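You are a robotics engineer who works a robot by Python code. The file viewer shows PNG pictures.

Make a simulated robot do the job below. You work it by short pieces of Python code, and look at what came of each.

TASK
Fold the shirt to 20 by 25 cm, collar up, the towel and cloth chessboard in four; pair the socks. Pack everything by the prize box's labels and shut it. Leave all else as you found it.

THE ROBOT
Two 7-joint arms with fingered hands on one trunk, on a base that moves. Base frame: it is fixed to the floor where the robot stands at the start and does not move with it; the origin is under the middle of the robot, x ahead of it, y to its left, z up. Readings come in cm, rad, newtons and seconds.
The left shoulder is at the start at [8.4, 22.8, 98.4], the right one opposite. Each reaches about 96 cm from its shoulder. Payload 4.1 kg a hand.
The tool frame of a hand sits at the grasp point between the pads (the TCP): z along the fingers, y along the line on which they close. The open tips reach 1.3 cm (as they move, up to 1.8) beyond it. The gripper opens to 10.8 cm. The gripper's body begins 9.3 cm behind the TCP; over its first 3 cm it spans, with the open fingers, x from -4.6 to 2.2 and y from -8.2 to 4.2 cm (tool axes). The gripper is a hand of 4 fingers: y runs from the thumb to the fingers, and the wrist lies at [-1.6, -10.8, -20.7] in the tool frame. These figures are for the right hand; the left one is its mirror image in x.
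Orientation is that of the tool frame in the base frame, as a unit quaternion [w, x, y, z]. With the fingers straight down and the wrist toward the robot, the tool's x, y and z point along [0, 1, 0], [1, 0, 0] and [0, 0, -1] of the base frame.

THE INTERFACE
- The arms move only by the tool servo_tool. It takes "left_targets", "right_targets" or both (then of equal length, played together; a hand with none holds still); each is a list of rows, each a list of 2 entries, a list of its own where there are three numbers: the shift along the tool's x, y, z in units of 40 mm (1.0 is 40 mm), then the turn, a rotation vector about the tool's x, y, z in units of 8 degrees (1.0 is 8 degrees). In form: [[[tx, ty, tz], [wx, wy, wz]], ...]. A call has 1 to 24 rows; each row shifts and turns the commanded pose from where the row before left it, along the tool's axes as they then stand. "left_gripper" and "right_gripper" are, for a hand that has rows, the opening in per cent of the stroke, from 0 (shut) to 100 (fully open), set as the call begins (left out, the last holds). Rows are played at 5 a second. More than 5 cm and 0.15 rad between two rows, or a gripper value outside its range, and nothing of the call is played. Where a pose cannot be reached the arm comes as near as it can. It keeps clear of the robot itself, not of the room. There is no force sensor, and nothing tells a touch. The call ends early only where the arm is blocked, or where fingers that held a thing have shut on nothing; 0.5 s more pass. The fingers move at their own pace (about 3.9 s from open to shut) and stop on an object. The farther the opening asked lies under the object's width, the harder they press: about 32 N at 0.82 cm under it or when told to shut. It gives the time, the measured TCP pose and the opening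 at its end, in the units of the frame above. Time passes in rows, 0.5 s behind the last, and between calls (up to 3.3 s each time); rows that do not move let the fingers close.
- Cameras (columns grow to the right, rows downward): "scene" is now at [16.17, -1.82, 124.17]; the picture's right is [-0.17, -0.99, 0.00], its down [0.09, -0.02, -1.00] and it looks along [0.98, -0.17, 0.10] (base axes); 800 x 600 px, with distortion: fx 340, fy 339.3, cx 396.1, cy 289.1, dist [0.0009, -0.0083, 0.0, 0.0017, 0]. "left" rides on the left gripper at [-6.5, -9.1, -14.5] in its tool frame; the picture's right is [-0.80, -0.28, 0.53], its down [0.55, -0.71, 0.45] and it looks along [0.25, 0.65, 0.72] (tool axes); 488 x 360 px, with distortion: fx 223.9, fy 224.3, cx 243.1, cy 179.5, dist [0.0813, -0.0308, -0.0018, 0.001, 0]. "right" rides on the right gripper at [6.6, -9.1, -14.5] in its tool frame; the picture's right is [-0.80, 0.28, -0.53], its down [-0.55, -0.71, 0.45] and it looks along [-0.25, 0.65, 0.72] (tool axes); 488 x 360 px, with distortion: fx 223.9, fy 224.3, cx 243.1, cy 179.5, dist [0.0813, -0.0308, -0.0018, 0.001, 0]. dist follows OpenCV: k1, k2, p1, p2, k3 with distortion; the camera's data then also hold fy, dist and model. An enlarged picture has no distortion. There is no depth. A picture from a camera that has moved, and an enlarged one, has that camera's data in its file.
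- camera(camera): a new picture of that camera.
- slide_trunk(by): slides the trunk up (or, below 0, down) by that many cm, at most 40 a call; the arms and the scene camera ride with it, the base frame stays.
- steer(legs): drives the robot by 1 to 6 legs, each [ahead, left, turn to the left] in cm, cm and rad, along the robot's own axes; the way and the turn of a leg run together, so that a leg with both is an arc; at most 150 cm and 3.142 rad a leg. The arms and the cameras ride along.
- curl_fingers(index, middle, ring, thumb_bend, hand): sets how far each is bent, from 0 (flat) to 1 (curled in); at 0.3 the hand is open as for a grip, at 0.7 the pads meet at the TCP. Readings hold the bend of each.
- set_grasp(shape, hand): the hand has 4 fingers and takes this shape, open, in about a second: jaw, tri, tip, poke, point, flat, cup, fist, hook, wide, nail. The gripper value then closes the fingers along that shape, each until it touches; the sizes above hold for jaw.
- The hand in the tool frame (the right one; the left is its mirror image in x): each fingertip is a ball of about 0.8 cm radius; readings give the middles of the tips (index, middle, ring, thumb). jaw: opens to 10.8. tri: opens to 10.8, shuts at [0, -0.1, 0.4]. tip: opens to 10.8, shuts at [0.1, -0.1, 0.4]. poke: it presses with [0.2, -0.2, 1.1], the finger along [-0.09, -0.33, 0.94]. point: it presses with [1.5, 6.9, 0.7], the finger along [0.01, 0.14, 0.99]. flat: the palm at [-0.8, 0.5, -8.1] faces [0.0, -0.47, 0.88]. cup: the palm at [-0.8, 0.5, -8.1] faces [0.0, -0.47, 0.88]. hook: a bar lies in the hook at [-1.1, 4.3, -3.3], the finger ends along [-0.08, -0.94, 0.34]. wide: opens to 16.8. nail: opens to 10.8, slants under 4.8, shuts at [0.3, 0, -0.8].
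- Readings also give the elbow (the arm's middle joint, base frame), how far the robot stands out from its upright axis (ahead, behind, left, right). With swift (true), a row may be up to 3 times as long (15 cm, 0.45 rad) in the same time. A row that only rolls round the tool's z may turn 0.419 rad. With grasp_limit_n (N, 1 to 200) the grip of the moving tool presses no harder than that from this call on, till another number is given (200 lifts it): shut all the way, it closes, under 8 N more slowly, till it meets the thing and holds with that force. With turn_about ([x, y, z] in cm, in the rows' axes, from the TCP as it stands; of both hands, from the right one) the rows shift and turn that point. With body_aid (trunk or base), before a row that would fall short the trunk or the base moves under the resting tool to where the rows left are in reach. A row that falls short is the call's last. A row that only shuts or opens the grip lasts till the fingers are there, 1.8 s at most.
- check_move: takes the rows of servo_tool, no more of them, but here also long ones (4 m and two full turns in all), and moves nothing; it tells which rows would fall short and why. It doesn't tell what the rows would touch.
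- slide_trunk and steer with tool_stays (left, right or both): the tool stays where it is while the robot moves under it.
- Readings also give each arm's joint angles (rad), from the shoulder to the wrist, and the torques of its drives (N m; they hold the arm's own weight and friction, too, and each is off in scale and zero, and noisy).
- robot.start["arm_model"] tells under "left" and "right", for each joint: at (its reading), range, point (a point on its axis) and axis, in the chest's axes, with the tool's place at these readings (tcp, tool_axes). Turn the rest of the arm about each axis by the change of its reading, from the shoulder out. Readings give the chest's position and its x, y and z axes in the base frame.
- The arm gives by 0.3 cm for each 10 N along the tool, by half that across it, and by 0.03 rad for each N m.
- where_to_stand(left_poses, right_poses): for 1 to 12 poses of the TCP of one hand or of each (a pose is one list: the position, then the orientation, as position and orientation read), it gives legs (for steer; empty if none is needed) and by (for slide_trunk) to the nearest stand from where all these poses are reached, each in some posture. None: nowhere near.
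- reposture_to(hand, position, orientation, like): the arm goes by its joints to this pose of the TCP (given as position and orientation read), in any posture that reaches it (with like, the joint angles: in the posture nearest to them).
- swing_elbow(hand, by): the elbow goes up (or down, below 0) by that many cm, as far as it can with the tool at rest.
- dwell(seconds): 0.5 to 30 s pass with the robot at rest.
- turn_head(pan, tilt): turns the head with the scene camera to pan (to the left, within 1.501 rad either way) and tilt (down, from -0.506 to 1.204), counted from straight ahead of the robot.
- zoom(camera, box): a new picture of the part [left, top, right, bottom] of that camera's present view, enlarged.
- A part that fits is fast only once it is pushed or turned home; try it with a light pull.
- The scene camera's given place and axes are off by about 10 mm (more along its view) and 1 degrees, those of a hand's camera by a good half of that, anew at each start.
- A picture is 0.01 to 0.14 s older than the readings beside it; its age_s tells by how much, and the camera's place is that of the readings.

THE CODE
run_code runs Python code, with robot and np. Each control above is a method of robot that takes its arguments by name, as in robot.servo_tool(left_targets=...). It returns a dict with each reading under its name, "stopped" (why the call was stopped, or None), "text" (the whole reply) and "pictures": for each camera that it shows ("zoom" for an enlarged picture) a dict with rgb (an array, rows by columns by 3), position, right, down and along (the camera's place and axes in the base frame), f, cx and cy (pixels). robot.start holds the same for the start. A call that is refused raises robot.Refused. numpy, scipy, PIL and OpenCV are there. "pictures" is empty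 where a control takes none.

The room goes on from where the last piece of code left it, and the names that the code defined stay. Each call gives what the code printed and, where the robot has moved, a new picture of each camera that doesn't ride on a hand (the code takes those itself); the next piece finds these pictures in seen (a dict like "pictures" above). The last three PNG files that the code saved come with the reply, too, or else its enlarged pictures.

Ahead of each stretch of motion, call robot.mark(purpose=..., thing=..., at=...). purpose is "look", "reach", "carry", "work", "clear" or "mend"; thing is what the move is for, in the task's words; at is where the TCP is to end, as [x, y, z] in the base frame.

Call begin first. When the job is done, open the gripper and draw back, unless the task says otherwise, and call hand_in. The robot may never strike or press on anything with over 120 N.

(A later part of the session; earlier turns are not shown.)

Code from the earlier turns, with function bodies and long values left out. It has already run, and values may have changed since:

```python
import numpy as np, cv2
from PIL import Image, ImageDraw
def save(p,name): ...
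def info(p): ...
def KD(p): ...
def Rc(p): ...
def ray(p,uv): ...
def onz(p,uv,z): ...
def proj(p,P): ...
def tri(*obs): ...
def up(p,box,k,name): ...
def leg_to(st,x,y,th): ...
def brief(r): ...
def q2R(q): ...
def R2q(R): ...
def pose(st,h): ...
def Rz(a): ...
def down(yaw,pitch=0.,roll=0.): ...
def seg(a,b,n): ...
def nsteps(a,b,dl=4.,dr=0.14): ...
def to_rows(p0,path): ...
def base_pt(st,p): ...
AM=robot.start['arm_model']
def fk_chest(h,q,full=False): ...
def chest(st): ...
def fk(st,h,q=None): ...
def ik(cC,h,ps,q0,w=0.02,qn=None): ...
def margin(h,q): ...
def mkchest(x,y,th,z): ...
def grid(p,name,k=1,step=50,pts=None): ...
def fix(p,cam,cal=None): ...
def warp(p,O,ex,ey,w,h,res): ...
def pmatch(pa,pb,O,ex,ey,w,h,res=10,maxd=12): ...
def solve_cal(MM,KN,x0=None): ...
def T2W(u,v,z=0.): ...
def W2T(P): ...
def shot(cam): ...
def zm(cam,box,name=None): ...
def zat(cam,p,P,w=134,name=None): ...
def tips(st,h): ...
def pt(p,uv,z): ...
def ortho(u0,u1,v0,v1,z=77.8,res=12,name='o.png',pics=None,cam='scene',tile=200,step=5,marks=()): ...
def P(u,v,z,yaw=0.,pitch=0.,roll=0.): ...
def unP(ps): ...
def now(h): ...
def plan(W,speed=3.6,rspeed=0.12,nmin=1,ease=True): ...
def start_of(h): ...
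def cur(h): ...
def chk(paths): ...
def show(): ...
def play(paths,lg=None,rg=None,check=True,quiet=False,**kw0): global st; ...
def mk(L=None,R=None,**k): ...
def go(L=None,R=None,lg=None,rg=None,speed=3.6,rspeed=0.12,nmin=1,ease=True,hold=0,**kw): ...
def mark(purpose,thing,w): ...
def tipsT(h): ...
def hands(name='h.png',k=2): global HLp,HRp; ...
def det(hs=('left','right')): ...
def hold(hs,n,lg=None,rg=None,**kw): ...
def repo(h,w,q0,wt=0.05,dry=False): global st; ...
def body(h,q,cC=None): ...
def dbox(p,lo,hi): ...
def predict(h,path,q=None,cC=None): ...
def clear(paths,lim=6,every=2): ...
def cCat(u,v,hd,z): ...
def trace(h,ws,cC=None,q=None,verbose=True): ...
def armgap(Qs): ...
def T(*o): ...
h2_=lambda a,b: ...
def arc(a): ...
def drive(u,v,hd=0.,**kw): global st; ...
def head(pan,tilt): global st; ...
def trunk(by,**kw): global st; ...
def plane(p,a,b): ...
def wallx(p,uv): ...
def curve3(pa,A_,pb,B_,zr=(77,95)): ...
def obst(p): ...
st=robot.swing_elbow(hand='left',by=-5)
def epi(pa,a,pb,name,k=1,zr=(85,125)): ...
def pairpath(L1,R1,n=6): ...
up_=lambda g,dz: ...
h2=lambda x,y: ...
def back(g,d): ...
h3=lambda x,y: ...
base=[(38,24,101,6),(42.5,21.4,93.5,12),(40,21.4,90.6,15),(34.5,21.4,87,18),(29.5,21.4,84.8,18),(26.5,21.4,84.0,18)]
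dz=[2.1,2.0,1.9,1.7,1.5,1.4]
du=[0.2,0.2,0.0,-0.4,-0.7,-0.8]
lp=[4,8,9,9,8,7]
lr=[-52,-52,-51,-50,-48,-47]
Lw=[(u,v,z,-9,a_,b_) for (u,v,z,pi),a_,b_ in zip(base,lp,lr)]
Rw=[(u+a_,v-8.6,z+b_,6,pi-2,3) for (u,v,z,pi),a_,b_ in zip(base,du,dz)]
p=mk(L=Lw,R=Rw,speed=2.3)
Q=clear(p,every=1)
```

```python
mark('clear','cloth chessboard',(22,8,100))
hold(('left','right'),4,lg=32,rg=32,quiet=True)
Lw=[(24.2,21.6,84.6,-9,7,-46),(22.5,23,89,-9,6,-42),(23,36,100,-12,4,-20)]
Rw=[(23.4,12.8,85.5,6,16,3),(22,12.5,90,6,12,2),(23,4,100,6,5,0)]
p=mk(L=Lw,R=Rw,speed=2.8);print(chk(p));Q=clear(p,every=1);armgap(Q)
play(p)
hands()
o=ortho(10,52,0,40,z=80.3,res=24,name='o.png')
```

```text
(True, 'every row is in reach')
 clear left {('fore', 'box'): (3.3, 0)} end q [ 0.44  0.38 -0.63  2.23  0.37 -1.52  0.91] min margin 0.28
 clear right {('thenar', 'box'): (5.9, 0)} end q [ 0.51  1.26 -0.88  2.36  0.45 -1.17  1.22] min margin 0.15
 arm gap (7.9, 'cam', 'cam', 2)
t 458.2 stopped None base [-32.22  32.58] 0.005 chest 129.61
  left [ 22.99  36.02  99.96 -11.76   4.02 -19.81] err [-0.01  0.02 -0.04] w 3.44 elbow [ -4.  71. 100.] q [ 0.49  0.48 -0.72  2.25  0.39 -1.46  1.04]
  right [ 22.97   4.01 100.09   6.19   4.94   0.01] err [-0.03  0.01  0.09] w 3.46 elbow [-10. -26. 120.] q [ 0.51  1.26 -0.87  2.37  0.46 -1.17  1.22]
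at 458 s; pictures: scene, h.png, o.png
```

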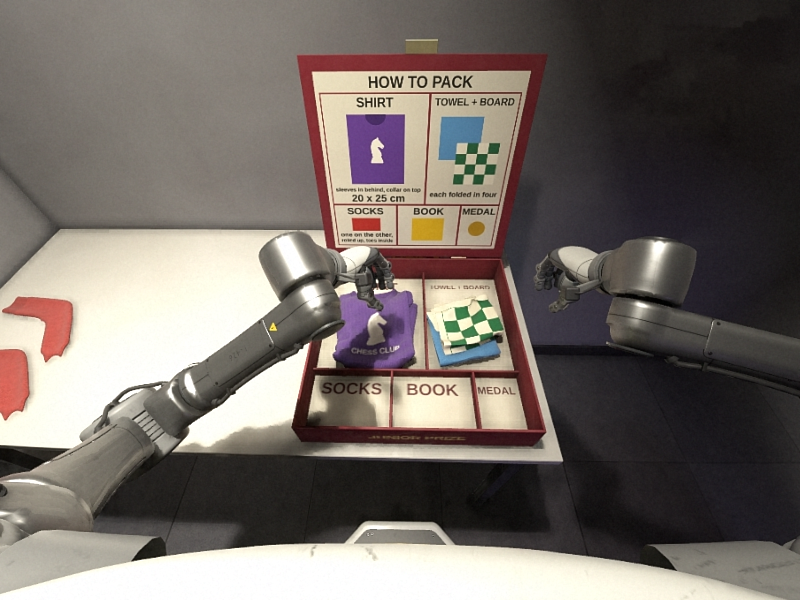

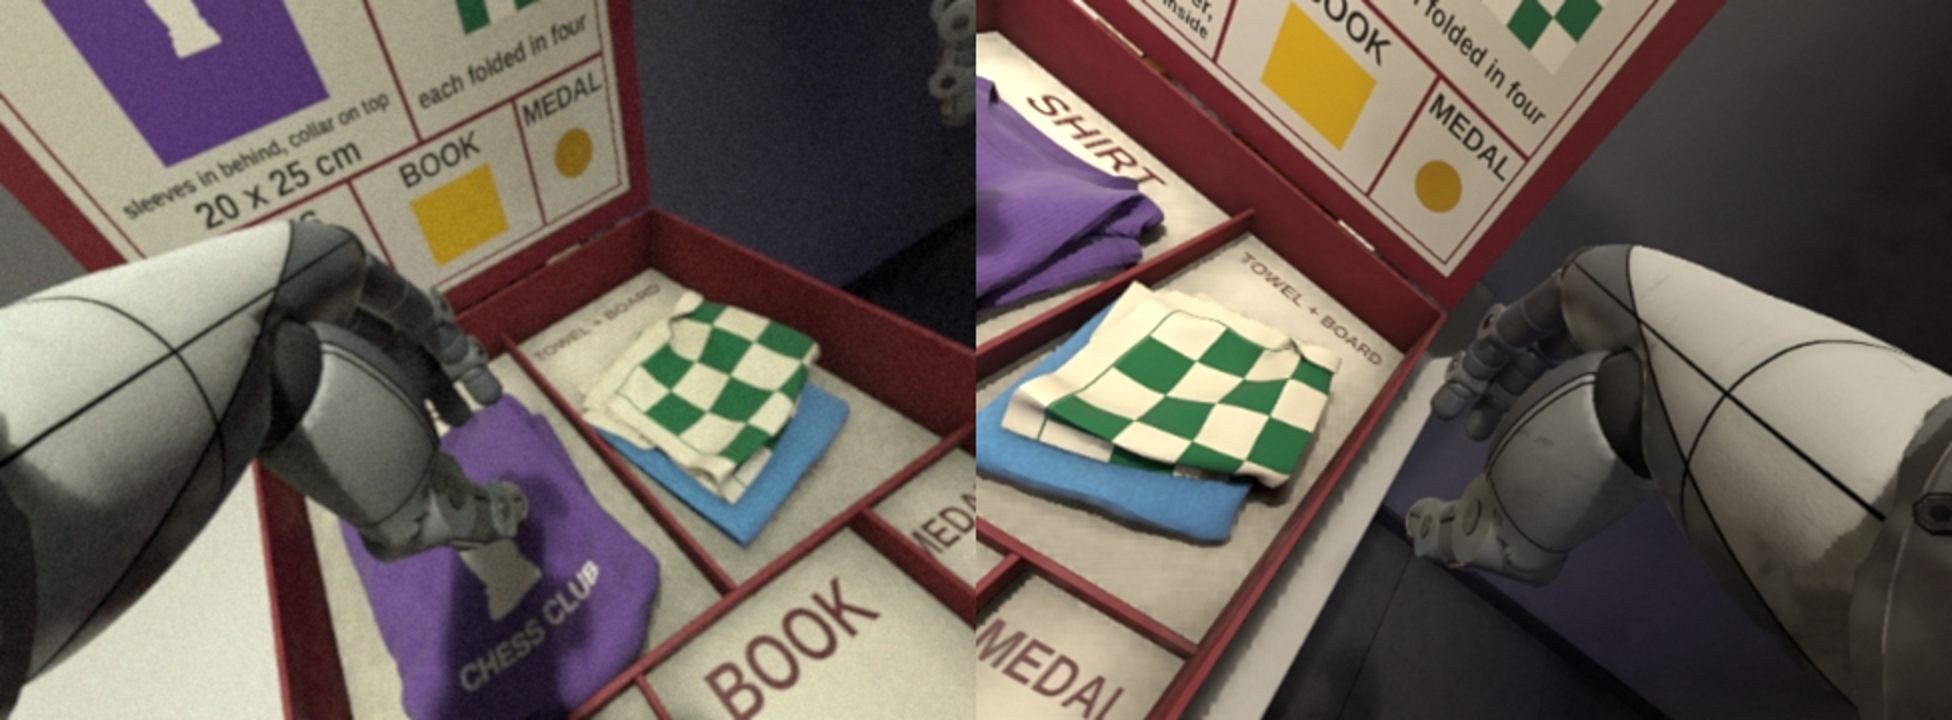

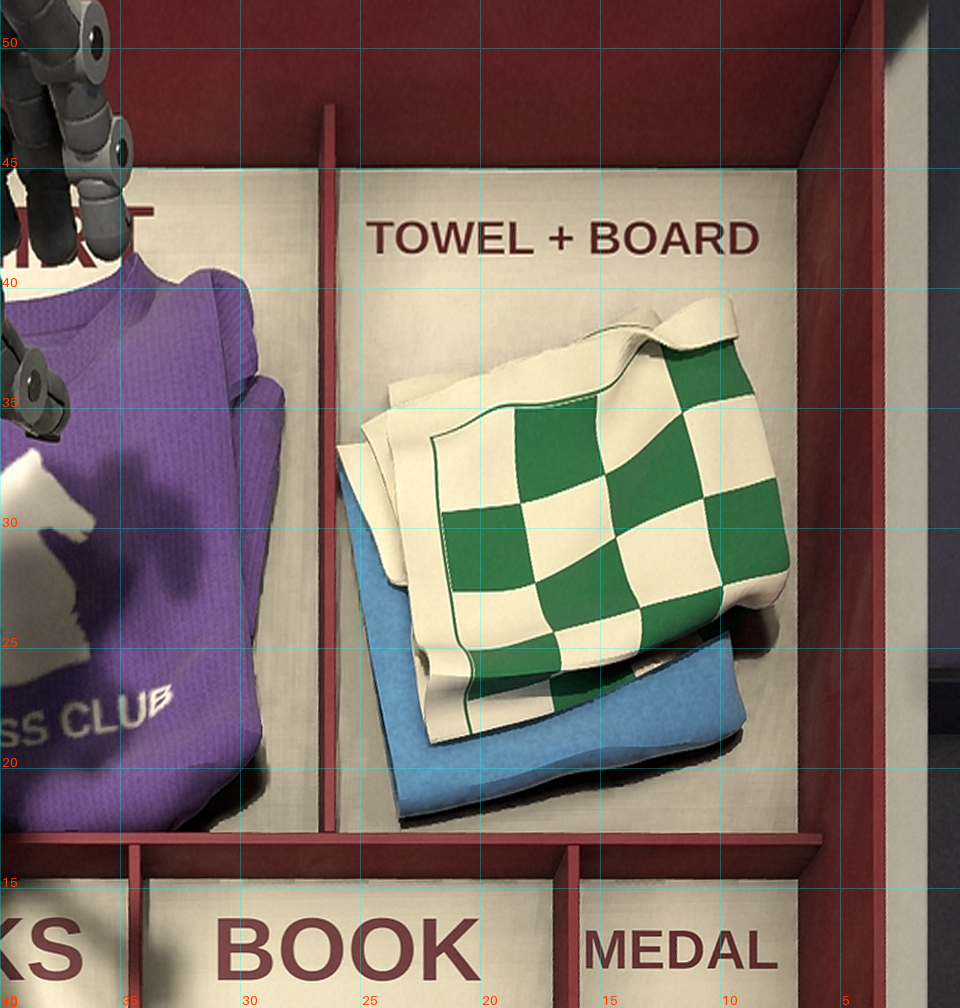

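```python
a=zat('left',HLp,T2W(30,16,80),170);b=zat('right',HRp,T2W(30,16,80),220)
Image.fromarray(np.hstack([a['rgb'][:360],b['rgb'][:360]])).resize((1952,720),Image.LANCZOS).save('z2.png')
S=shot('scene');Z=zat('scene',S,T2W(30,16,80),110,'z1.png')
```

```text
at 458 s; pictures: z2.png, z1.png
```

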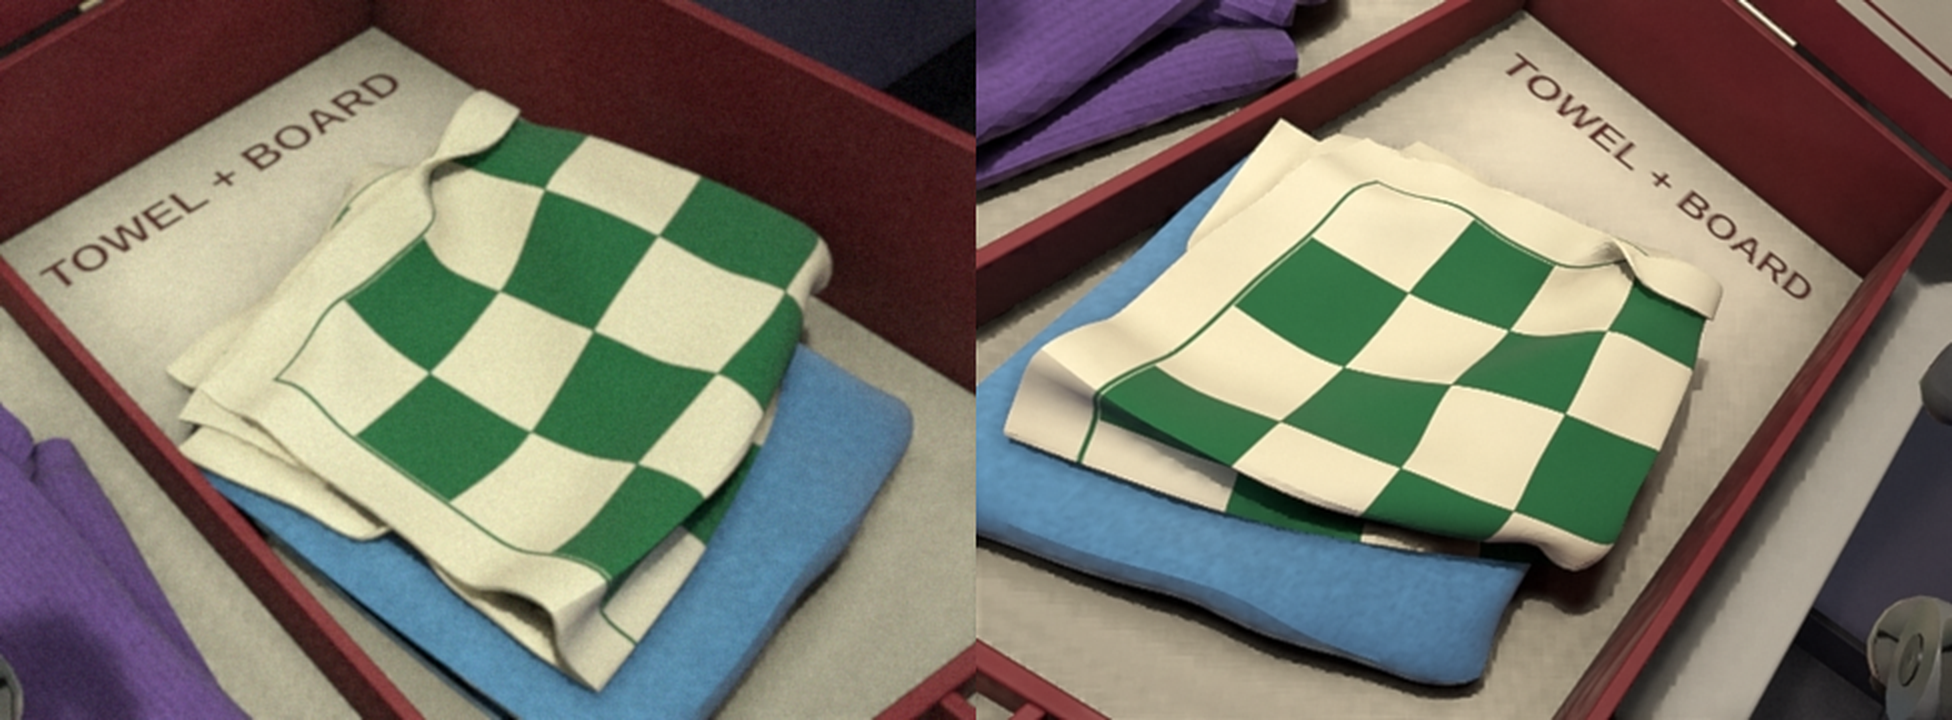

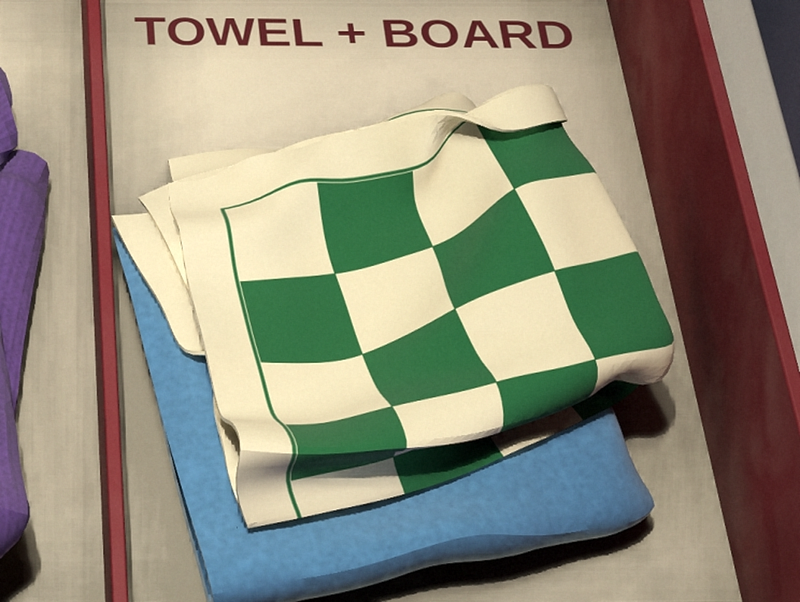

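```python
hb=lambda x,y:((x-976)/2,y/2)
for n,z_,a_,b_ in [('v1',(335,273),(430,372),(1408,293)),('v2',(433,246),(500,292),(1511,331)),('v3',(514,188),(546,190),(1609,331)),('v4',(456,308),(595,330),(1454,384)),('v5',(555,270),(657,236),(1565,414)),('v6',(595,359),(786,290),(1514,512)),('v7',(497,381),(719,372),(1401,468)),('v8',(392,406),(638,463),(1281,421)),('near-left',(247,528),(599,690),(1005,434)),('corner',(112,215),(181,450),(1281,119)),('cuff',(567,118),(521,113),(1716,319))]:
    print(n,T((Z,z_),(a,h2(*a_)),(b,hb(*b_))))
```

```text
v1 (array([30.54, 18.43, 81.01]), array([0.  , 0.03, 0.03]))
v2 (array([31.21, 15.09, 81.69]), array([0.02, 0.08, 0.07]))
v3 (array([32.19, 12.52, 83.72]), array([0.05, 0.11, 0.09]))
v4 (array([27.97, 14.9 , 82.71]), array([0.  , 0.08, 0.08]))
v5 (array([28.86, 11.69, 83.65]), array([0.02, 0.06, 0.05]))
v6 (array([25.43, 10.87, 83.57]), array([0.03, 0.06, 0.05]))
v7 (array([24.74, 14.09, 83.27]), array([0.02, 0.07, 0.05]))
v8 (array([24.21, 17.42, 82.59]), array([0.  , 0.05, 0.05]))
near-left (array([20.79, 22.14, 80.69]), array([0.01, 0.02, 0.03]))
corner (array([33.29, 25.91, 80.51]), array([0.05, 0.07, 0.06]))
cuff (array([35.6 , 10.07, 83.26]), array([0.09, 0.21, 0.16]))
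at 458 s; pictures: none, as the robot has not moved
```

```python
a2=zat('left',HLp,T2W(36,15,81.5),82);b2=zat('right',HRp,T2W(36,13,81.5),82)
Image.fromarray(np.hstack([a2['rgb'][:360],b2['rgb'][:360]])).resize((1952,720),Image.LANCZOS).save('z2.png')
Z2=zat('scene',S,T2W(35,14,82),50,'z1.png')
b3=zat('right',HRp,T2W(25,11,81),100);Image.fromarray(b3['rgb']).resize((976,720),Image.LANCZOS).save('z3.png')
```

```text
at 458 s; pictures: z2.png, z1.png, z3.png
```

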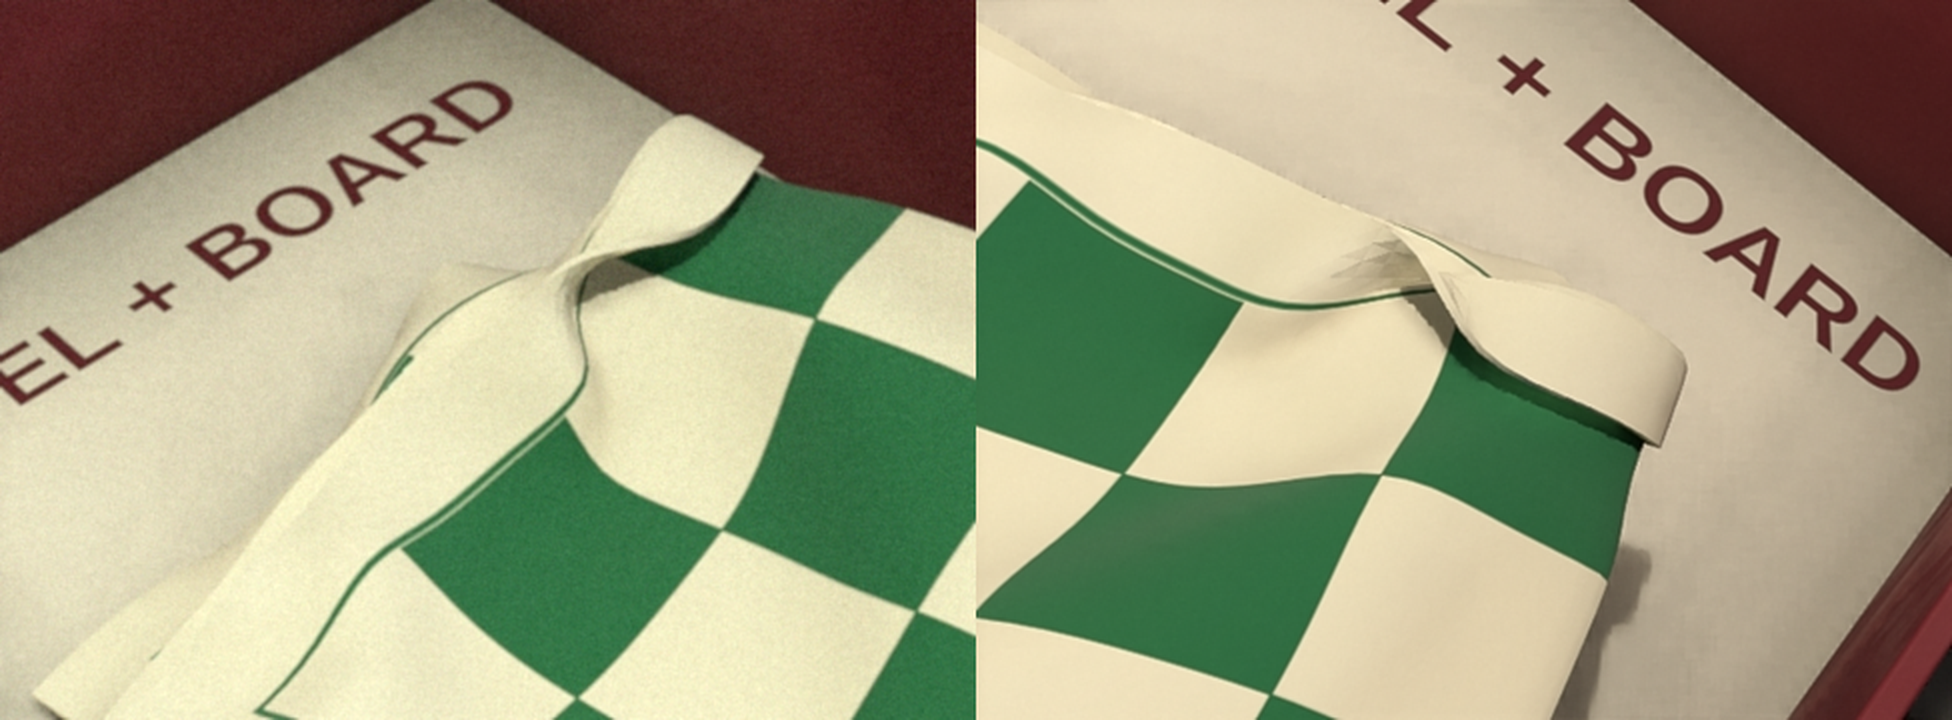

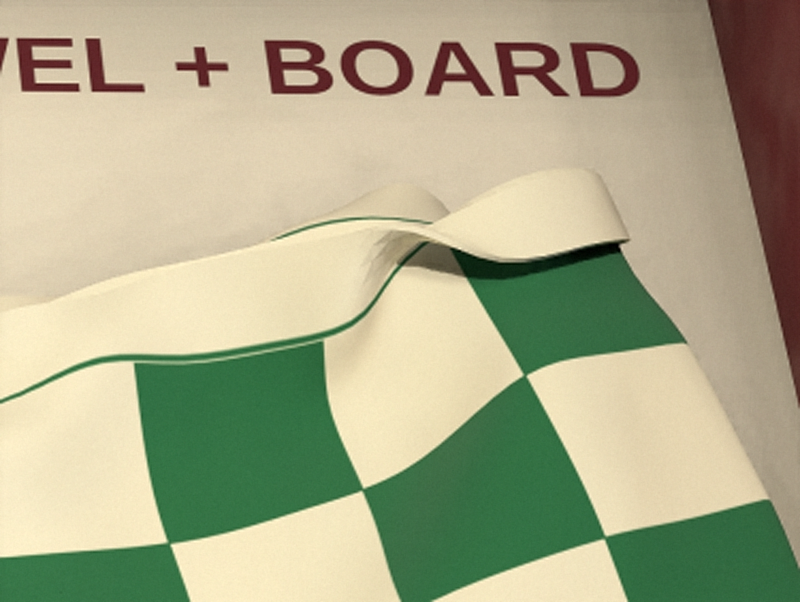

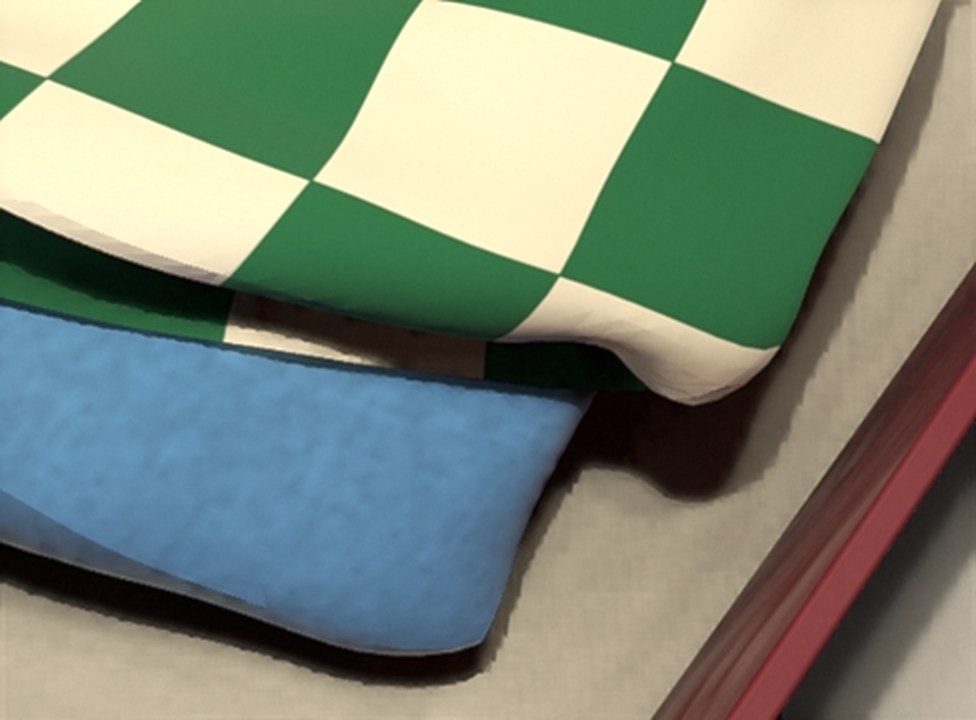

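```python
g=(30,12.9,82.3,6,1,0)
mark('work','cloth chessboard',g)
p=mk(R=[(28,10.5,92,6,2,0),up_(g,3.5)],speed=3.2)
p['right']+=[P(*up_(g,d)) for d in(2.5,1.6,0.8,0)]
print(chk(p));clear(p)
play(p,rg=62,quiet=True)
print(now('right'),tipsT('right'))
hands()
S=shot('scene');Z=zat('scene',S,T2W(30,16,80),110,'z1.png')
```

```text
(True, 'every row is in reach')
 clear right {('palm', 'box'): (5.1, 10), ('thenar', 'box'): (5.5, 10)} end q [ 0.57  0.79 -1.09  1.82  0.25 -1.06  1.18] min margin 0.19
[29.99 12.94 82.39  6.27  0.89 -0.07] [[33.99 14.25 82.05]
 [34.21 12.36 81.98]
 [34.34 10.6  82.42]
 [25.9  12.07 82.05]]
at 461 s; pictures: scene, h.png, z1.png
```

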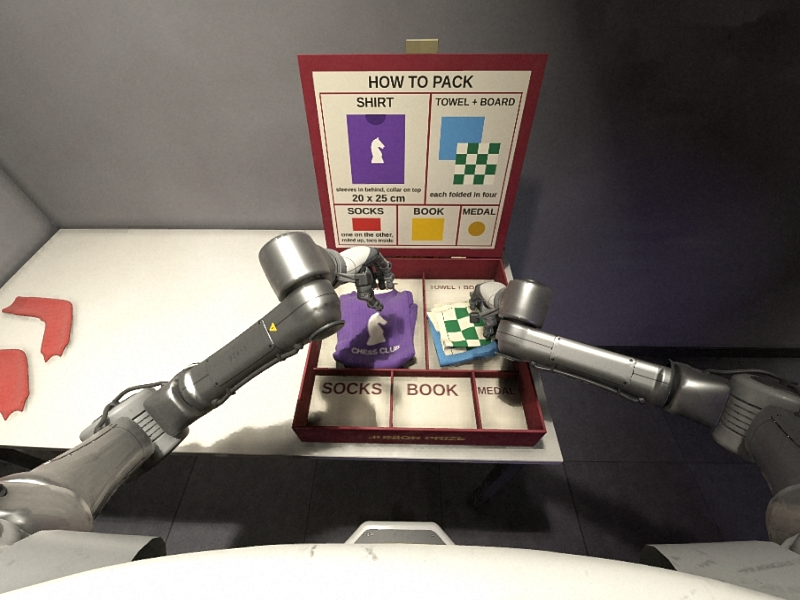

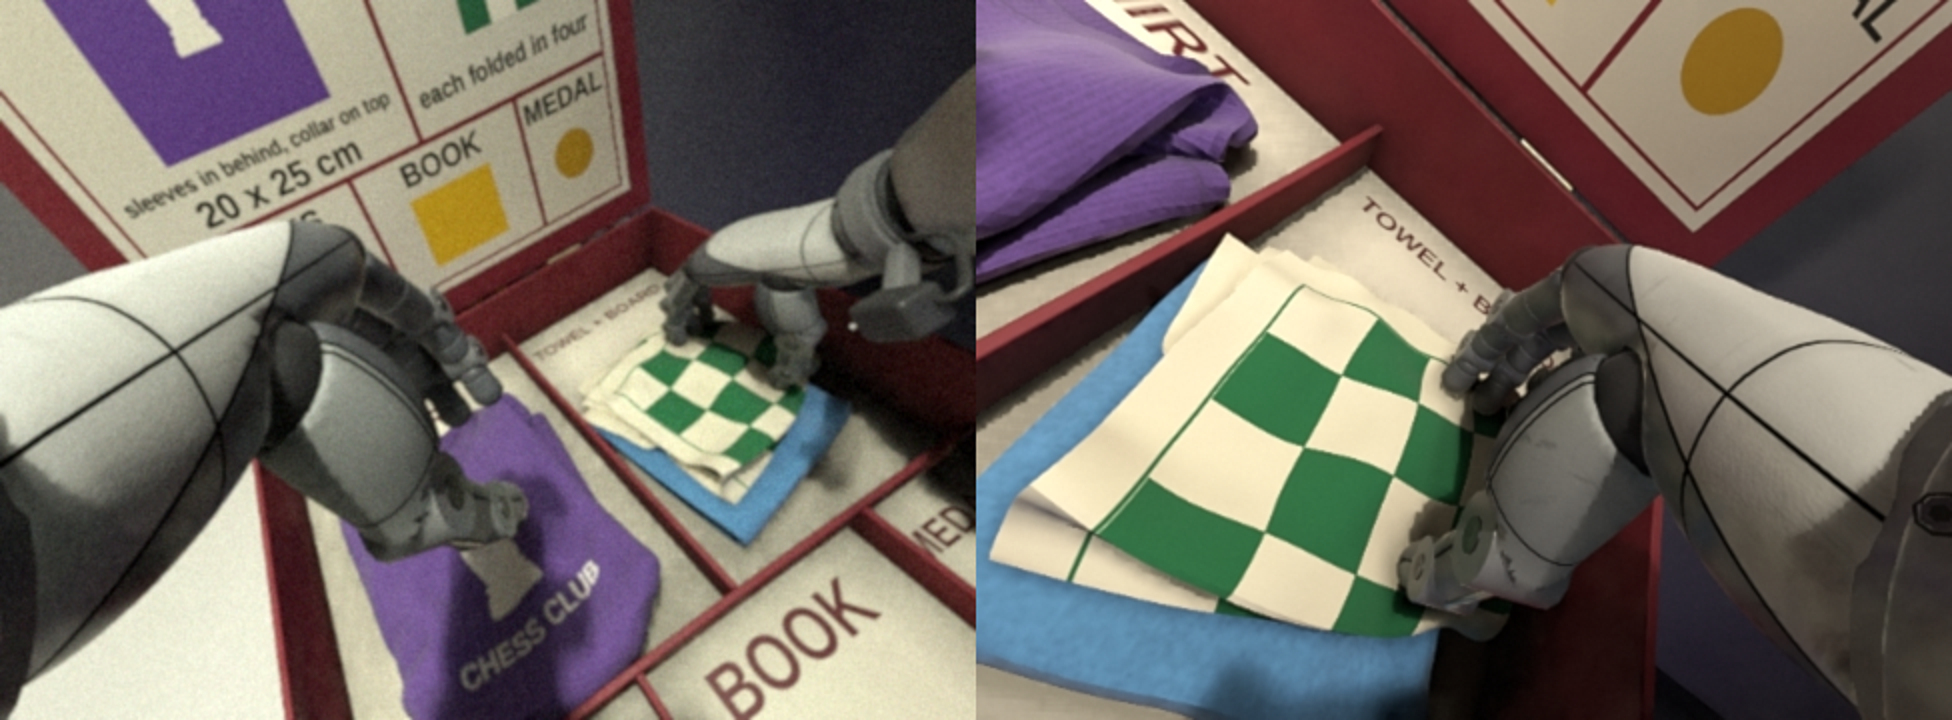

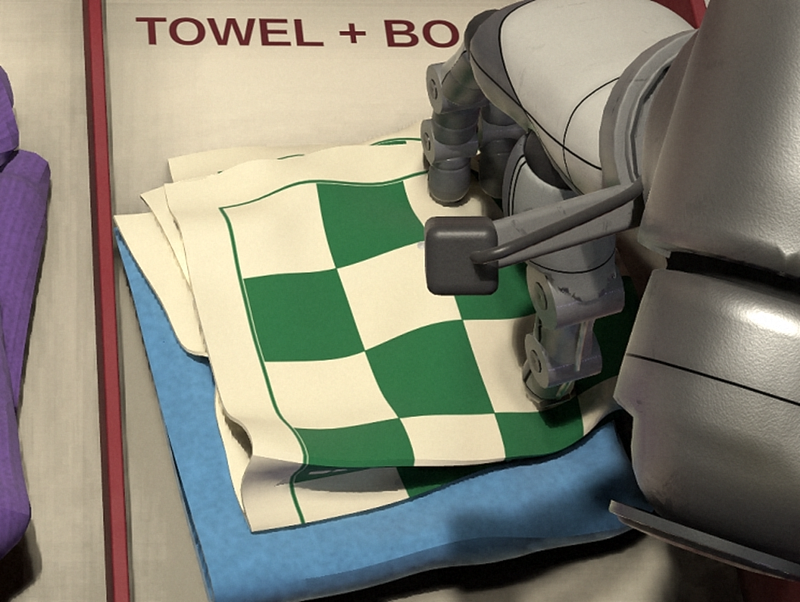

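```python
go(R=[(30,12.7,81.6,6,1,0)],speed=0.5,hold=1,quiet=True)
print(now('right'),tipsT('right'))
mark('clear','cloth chessboard',(24,6,100))
go(R=[(30,12.7,86,6,1,0),(27,9,94,6,3,0),(23,4,100,6,5,0)],speed=3.2,quiet=True)
hands()
a=zat('left',HLp,T2W(30,16,80),170);b=zat('right',HRp,T2W(30,16,80),220)
Image.fromarray(np.hstack([a['rgb'][:360],b['rgb'][:360]])).resize((1952,720),Image.LANCZOS).save('z2.png')
S=shot('scene');Z=zat('scene',S,T2W(30,16,80),110,'z1.png')
```

```text
[29.98 12.81 81.84  6.27  0.97  0.02] [[33.97 14.13 81.51]
 [34.2  12.24 81.43]
 [34.33 10.48 81.87]
 [25.97 11.94 81.52]]
at 464 s; pictures: scene, h.png, z2.png, z1.png
```

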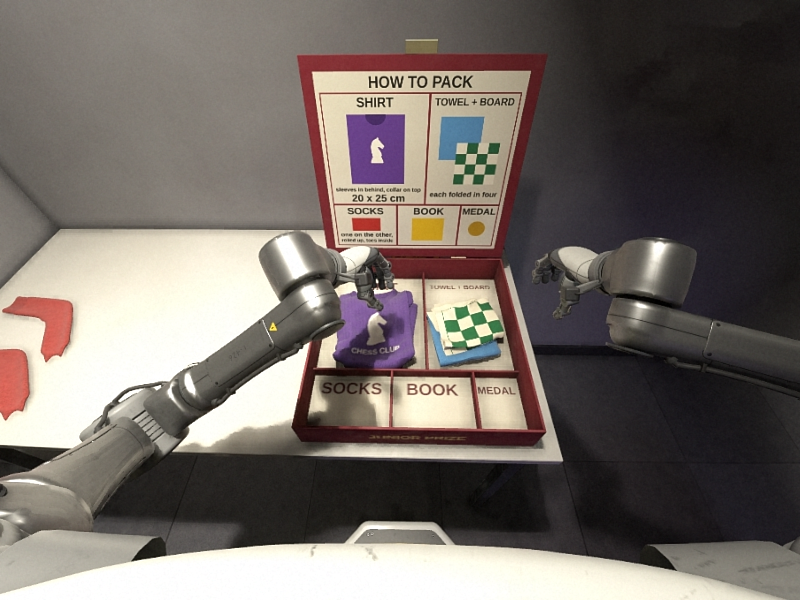

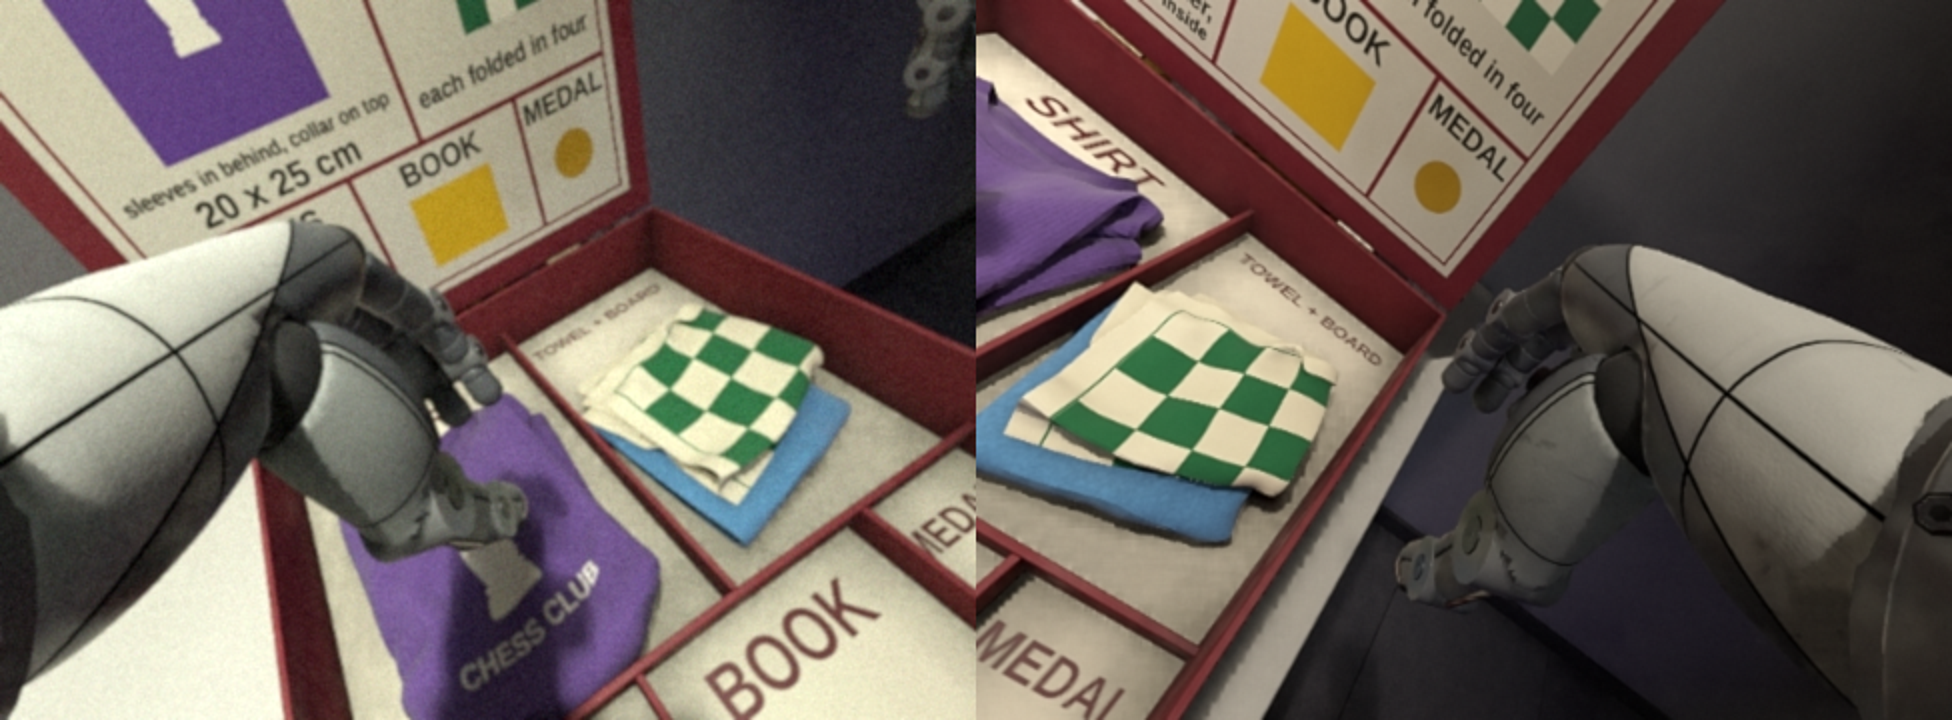

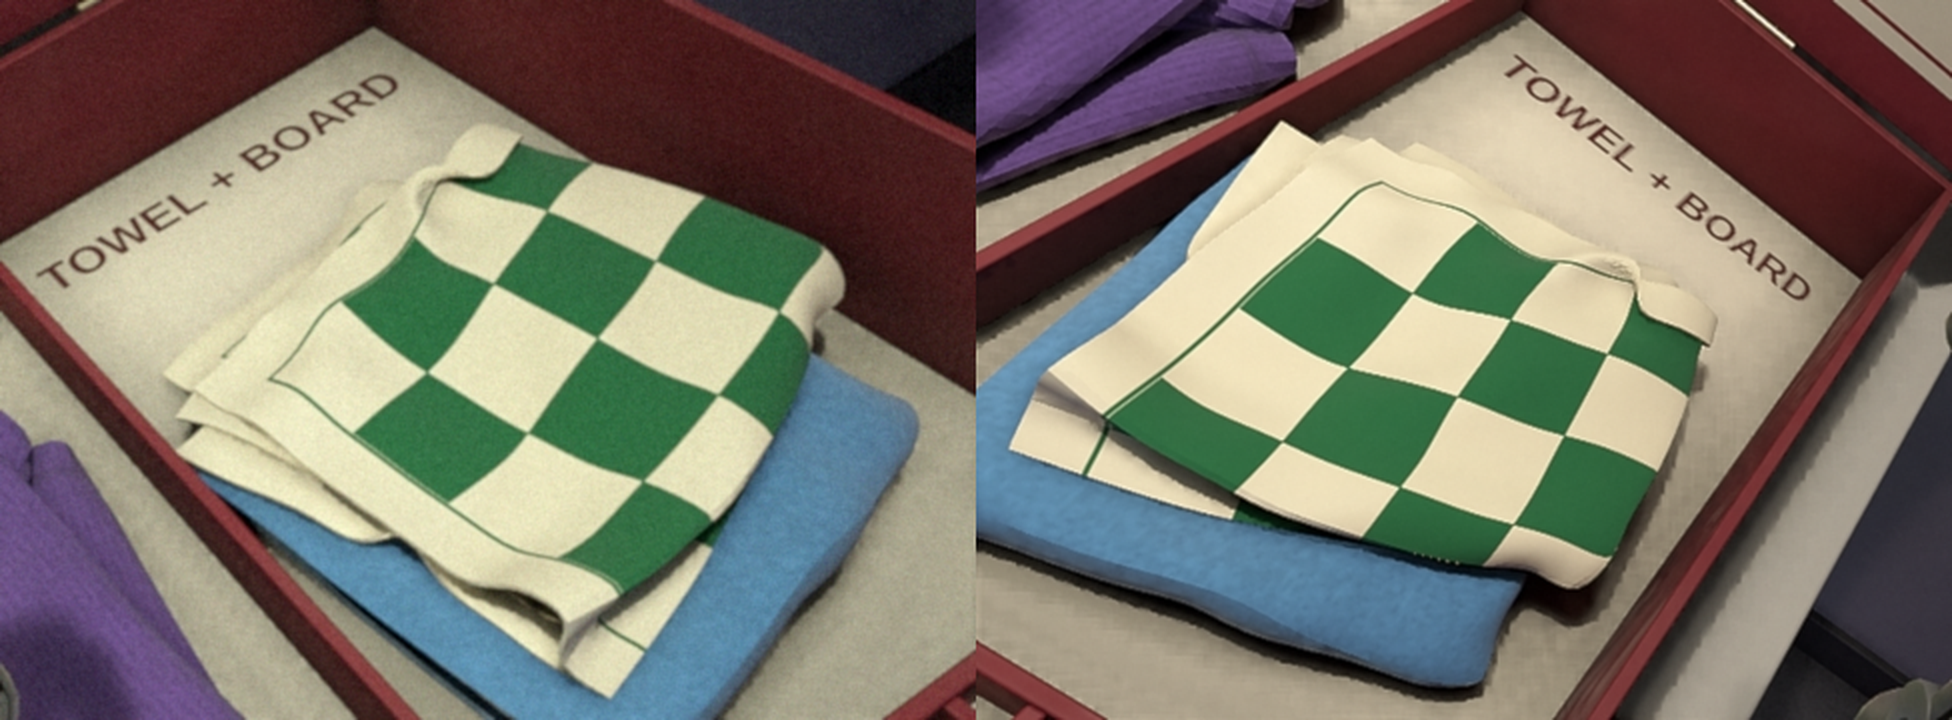

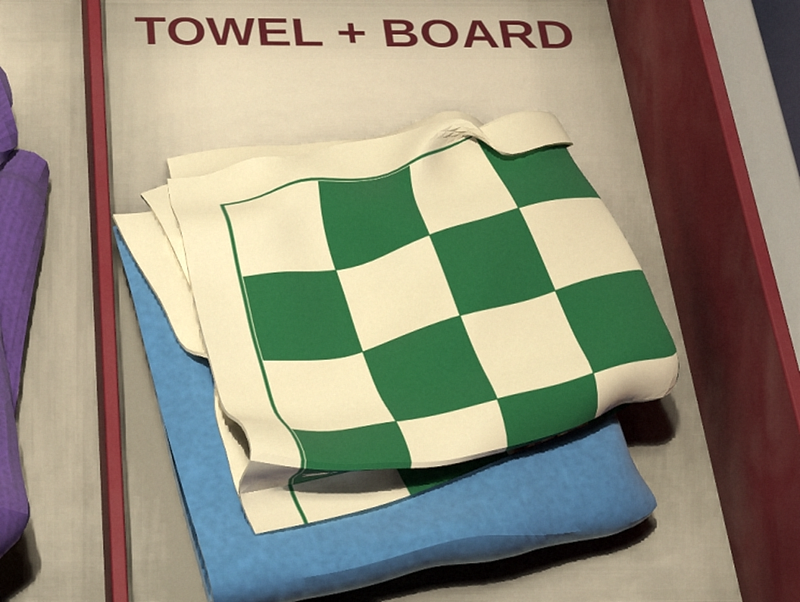

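```python
for n,z_,a_,b_ in [('v1',(337,269),(428,372),(1412,293)),('v2',(429,234),(495,284),(1509,320)),('v3',(520,208),(548,212),(1608,353)),('v4',(460,315),(598,338),(1459,398)),('v5',(555,291),(656,262),(1564,436)),('v6',(594,373),(779,309),(1514,524)),('v7',(497,398),(719,394),(1398,488)),('v8',(397,421),(643,481),(1283,442)),('near-left',(252,533),(611,696),(1009,448)),('corner',(113,214),(178,455),(1281,120)),('cuff',(572,143),(523,138),(1710,345))]:
    print(n,T((Z,z_),(a,h2(*a_)),(b,hb(*b_)))[0])
o=ortho(14,44,2,32,z=81.3,res=26,name='o.png')
```

```text
v1 [30.7  18.37 80.97]
v2 [31.26 15.32 82.27]
v3 [32.34 12.13 82.42]
v4 [28.08 14.63 82.09]
v5 [29.   11.38 82.22]
v6 [25.6  10.71 82.51]
v7 [24.71 13.93 82.26]
v8 [24.16 17.18 81.72]
near-left [20.7  21.93 80.51]
corner [33.35 25.93 80.45]
cuff [35.75  9.63 81.68]
at 464 s; pictures: o.png
```

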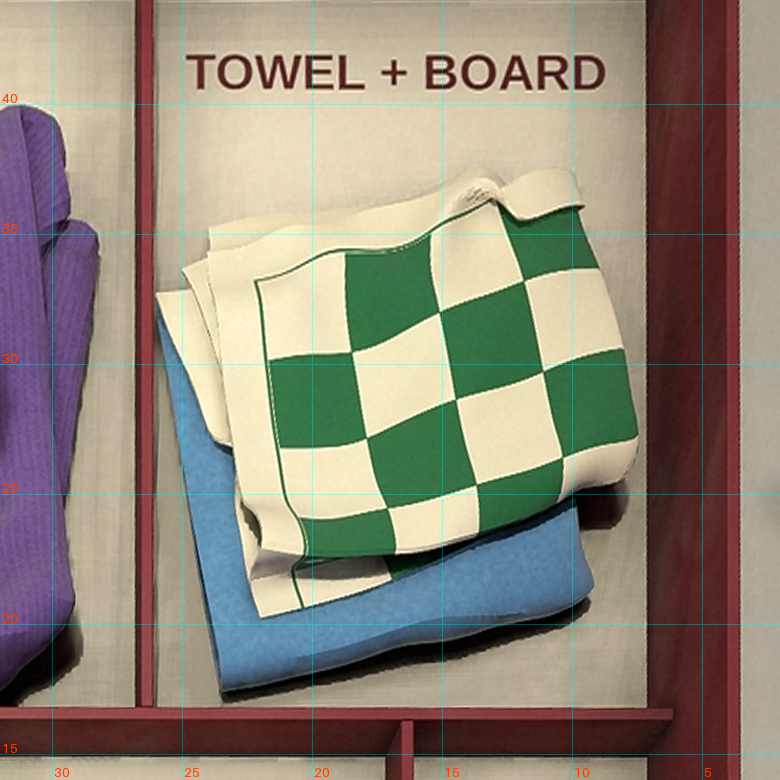

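```python
print(st['stands out'])
mark('reach','socks',(23,98,100))
drive(-32,96)
S=shot('scene')
o=ortho(0,48,108,150,z=78,res=22,name='o.png',step=2,tile=134)
hands()
```

```text
[62.0, 29.0, 46.0, 66.0]
t 467.7 stopped None base [-30.62  98.22] -0.03 chest 129.6
  left [ 24.41  99.75  99.96 -13.87   3.97 -19.74] err [0. 0. 0.] w 3.44 elbow [ -1. 135. 100.] q [ 0.49  0.48 -0.72  2.25  0.39 -1.46  1.04]
  right [ 23.22  67.79 100.04   4.     4.87   0.02] err [0. 0. 0.] w 6.85 elbow [-11.  39. 120.] q [ 0.5   1.26 -0.86  2.37  0.45 -1.18  1.22]
at 468 s; pictures: scene, o.png, h.png
```

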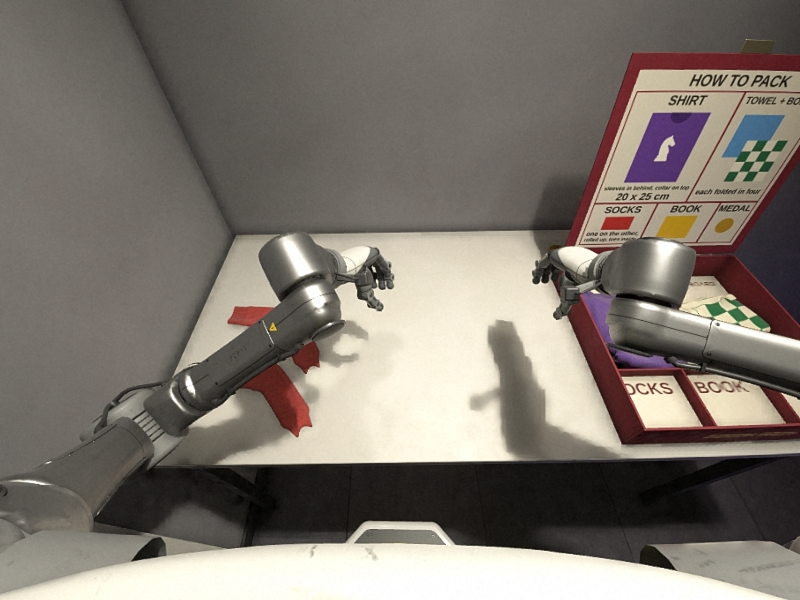

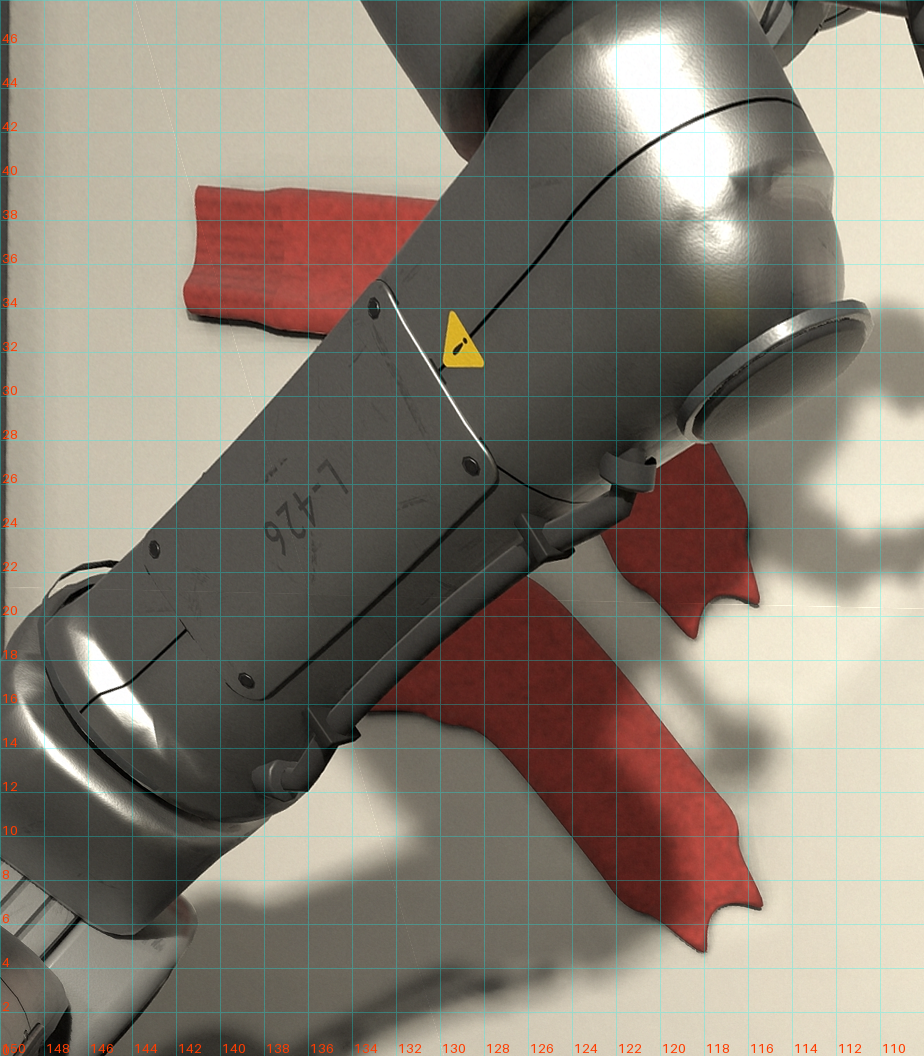

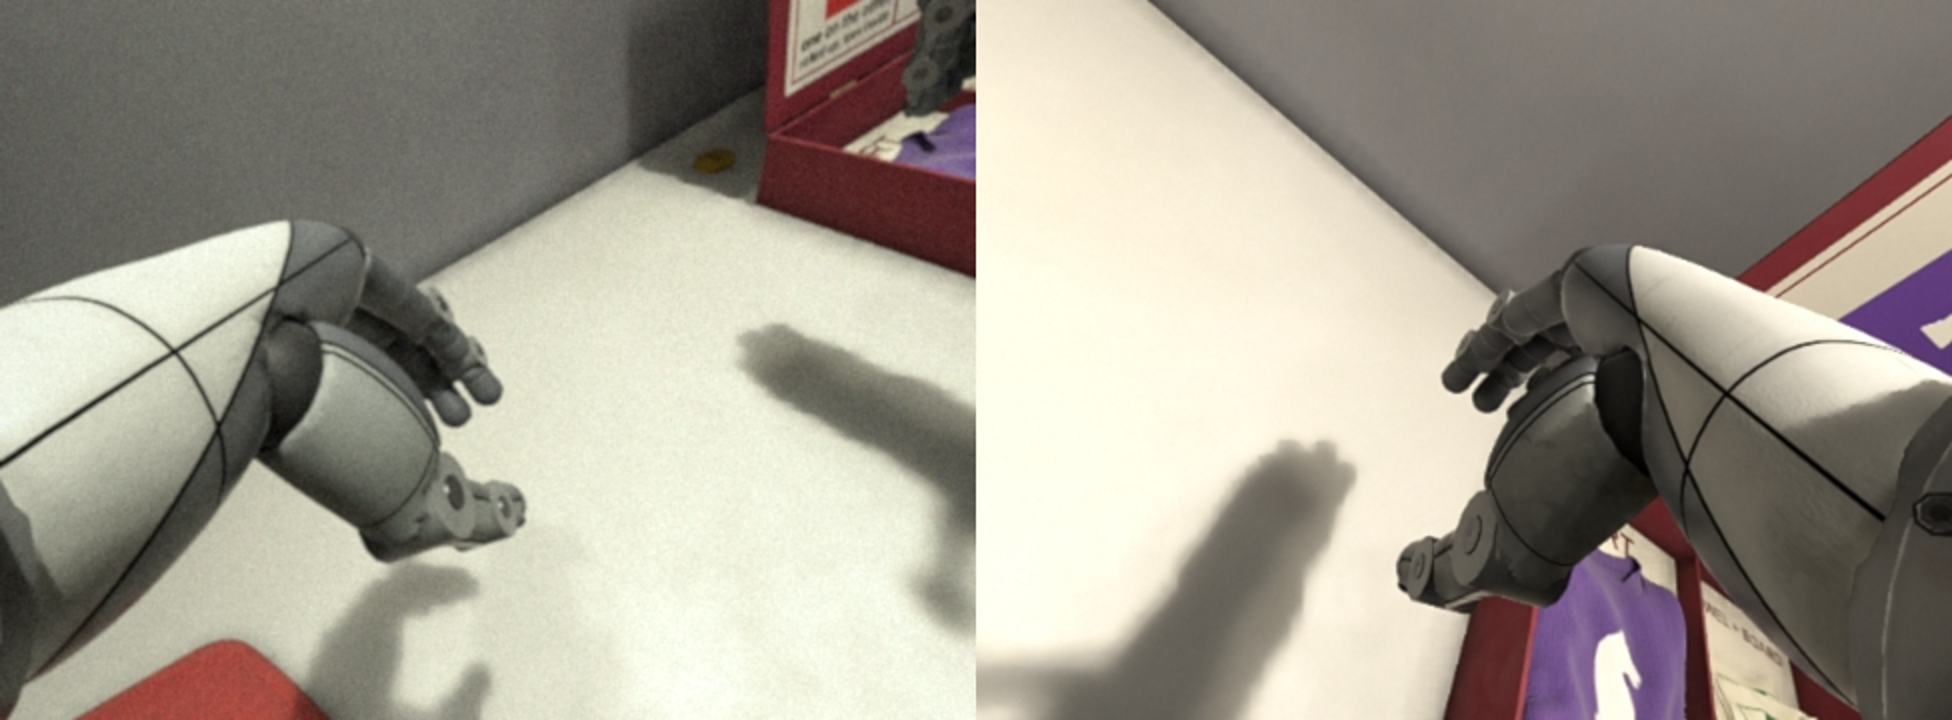

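```python
o=ortho(-4,12,40,150,z=77.6,res=14,name='o.png',step=5,tile=260)
Z=zat('scene',S,T2W(9,120,78),70,'z1.png')
Z2=zat('scene',S,T2W(36,139,78),50,'z2.png')
print(np.array(AM['left']['range']).round(2).tolist());print(np.array(AM['right']['range']).round(2).tolist())
for h in('left','right'):
    Pp,Tt,pts,ax=fk_chest(h,st[h+'_joint angles'],True);print(h,'axis7 in tool',(Tt.T@ax[6]).round(2),'wrist',(Tt.T@(pts[5]-Pp)).round(1),'upper',np.linalg.norm(pts[3]-pts[1]).round(1),'fore',np.linalg.norm(pts[5]-pts[3]).round(1))
```

```text
[[-1.15, 2.97], [-0.4, 2.57], [-2.57, 2.57], [0.03, 2.51], [-2.86, 2.86], [-2.01, 2.01], [-3.0, 3.0]]
[[-1.15, 2.97], [-0.4, 2.57], [-2.57, 2.57], [0.03, 2.51], [-2.86, 2.86], [-2.01, 2.01], [-3.0, 3.0]]
left axis7 in tool [ 0.  -0.6 -0.8] wrist [  1.6 -10.8 -20.7] upper 38.4 fore 34.0
right axis7 in tool [0.  0.6 0.8] wrist [ -1.6 -10.8 -20.7] upper 38.4 fore 34.1
at 468 s; pictures: o.png, z1.png, z2.png
```

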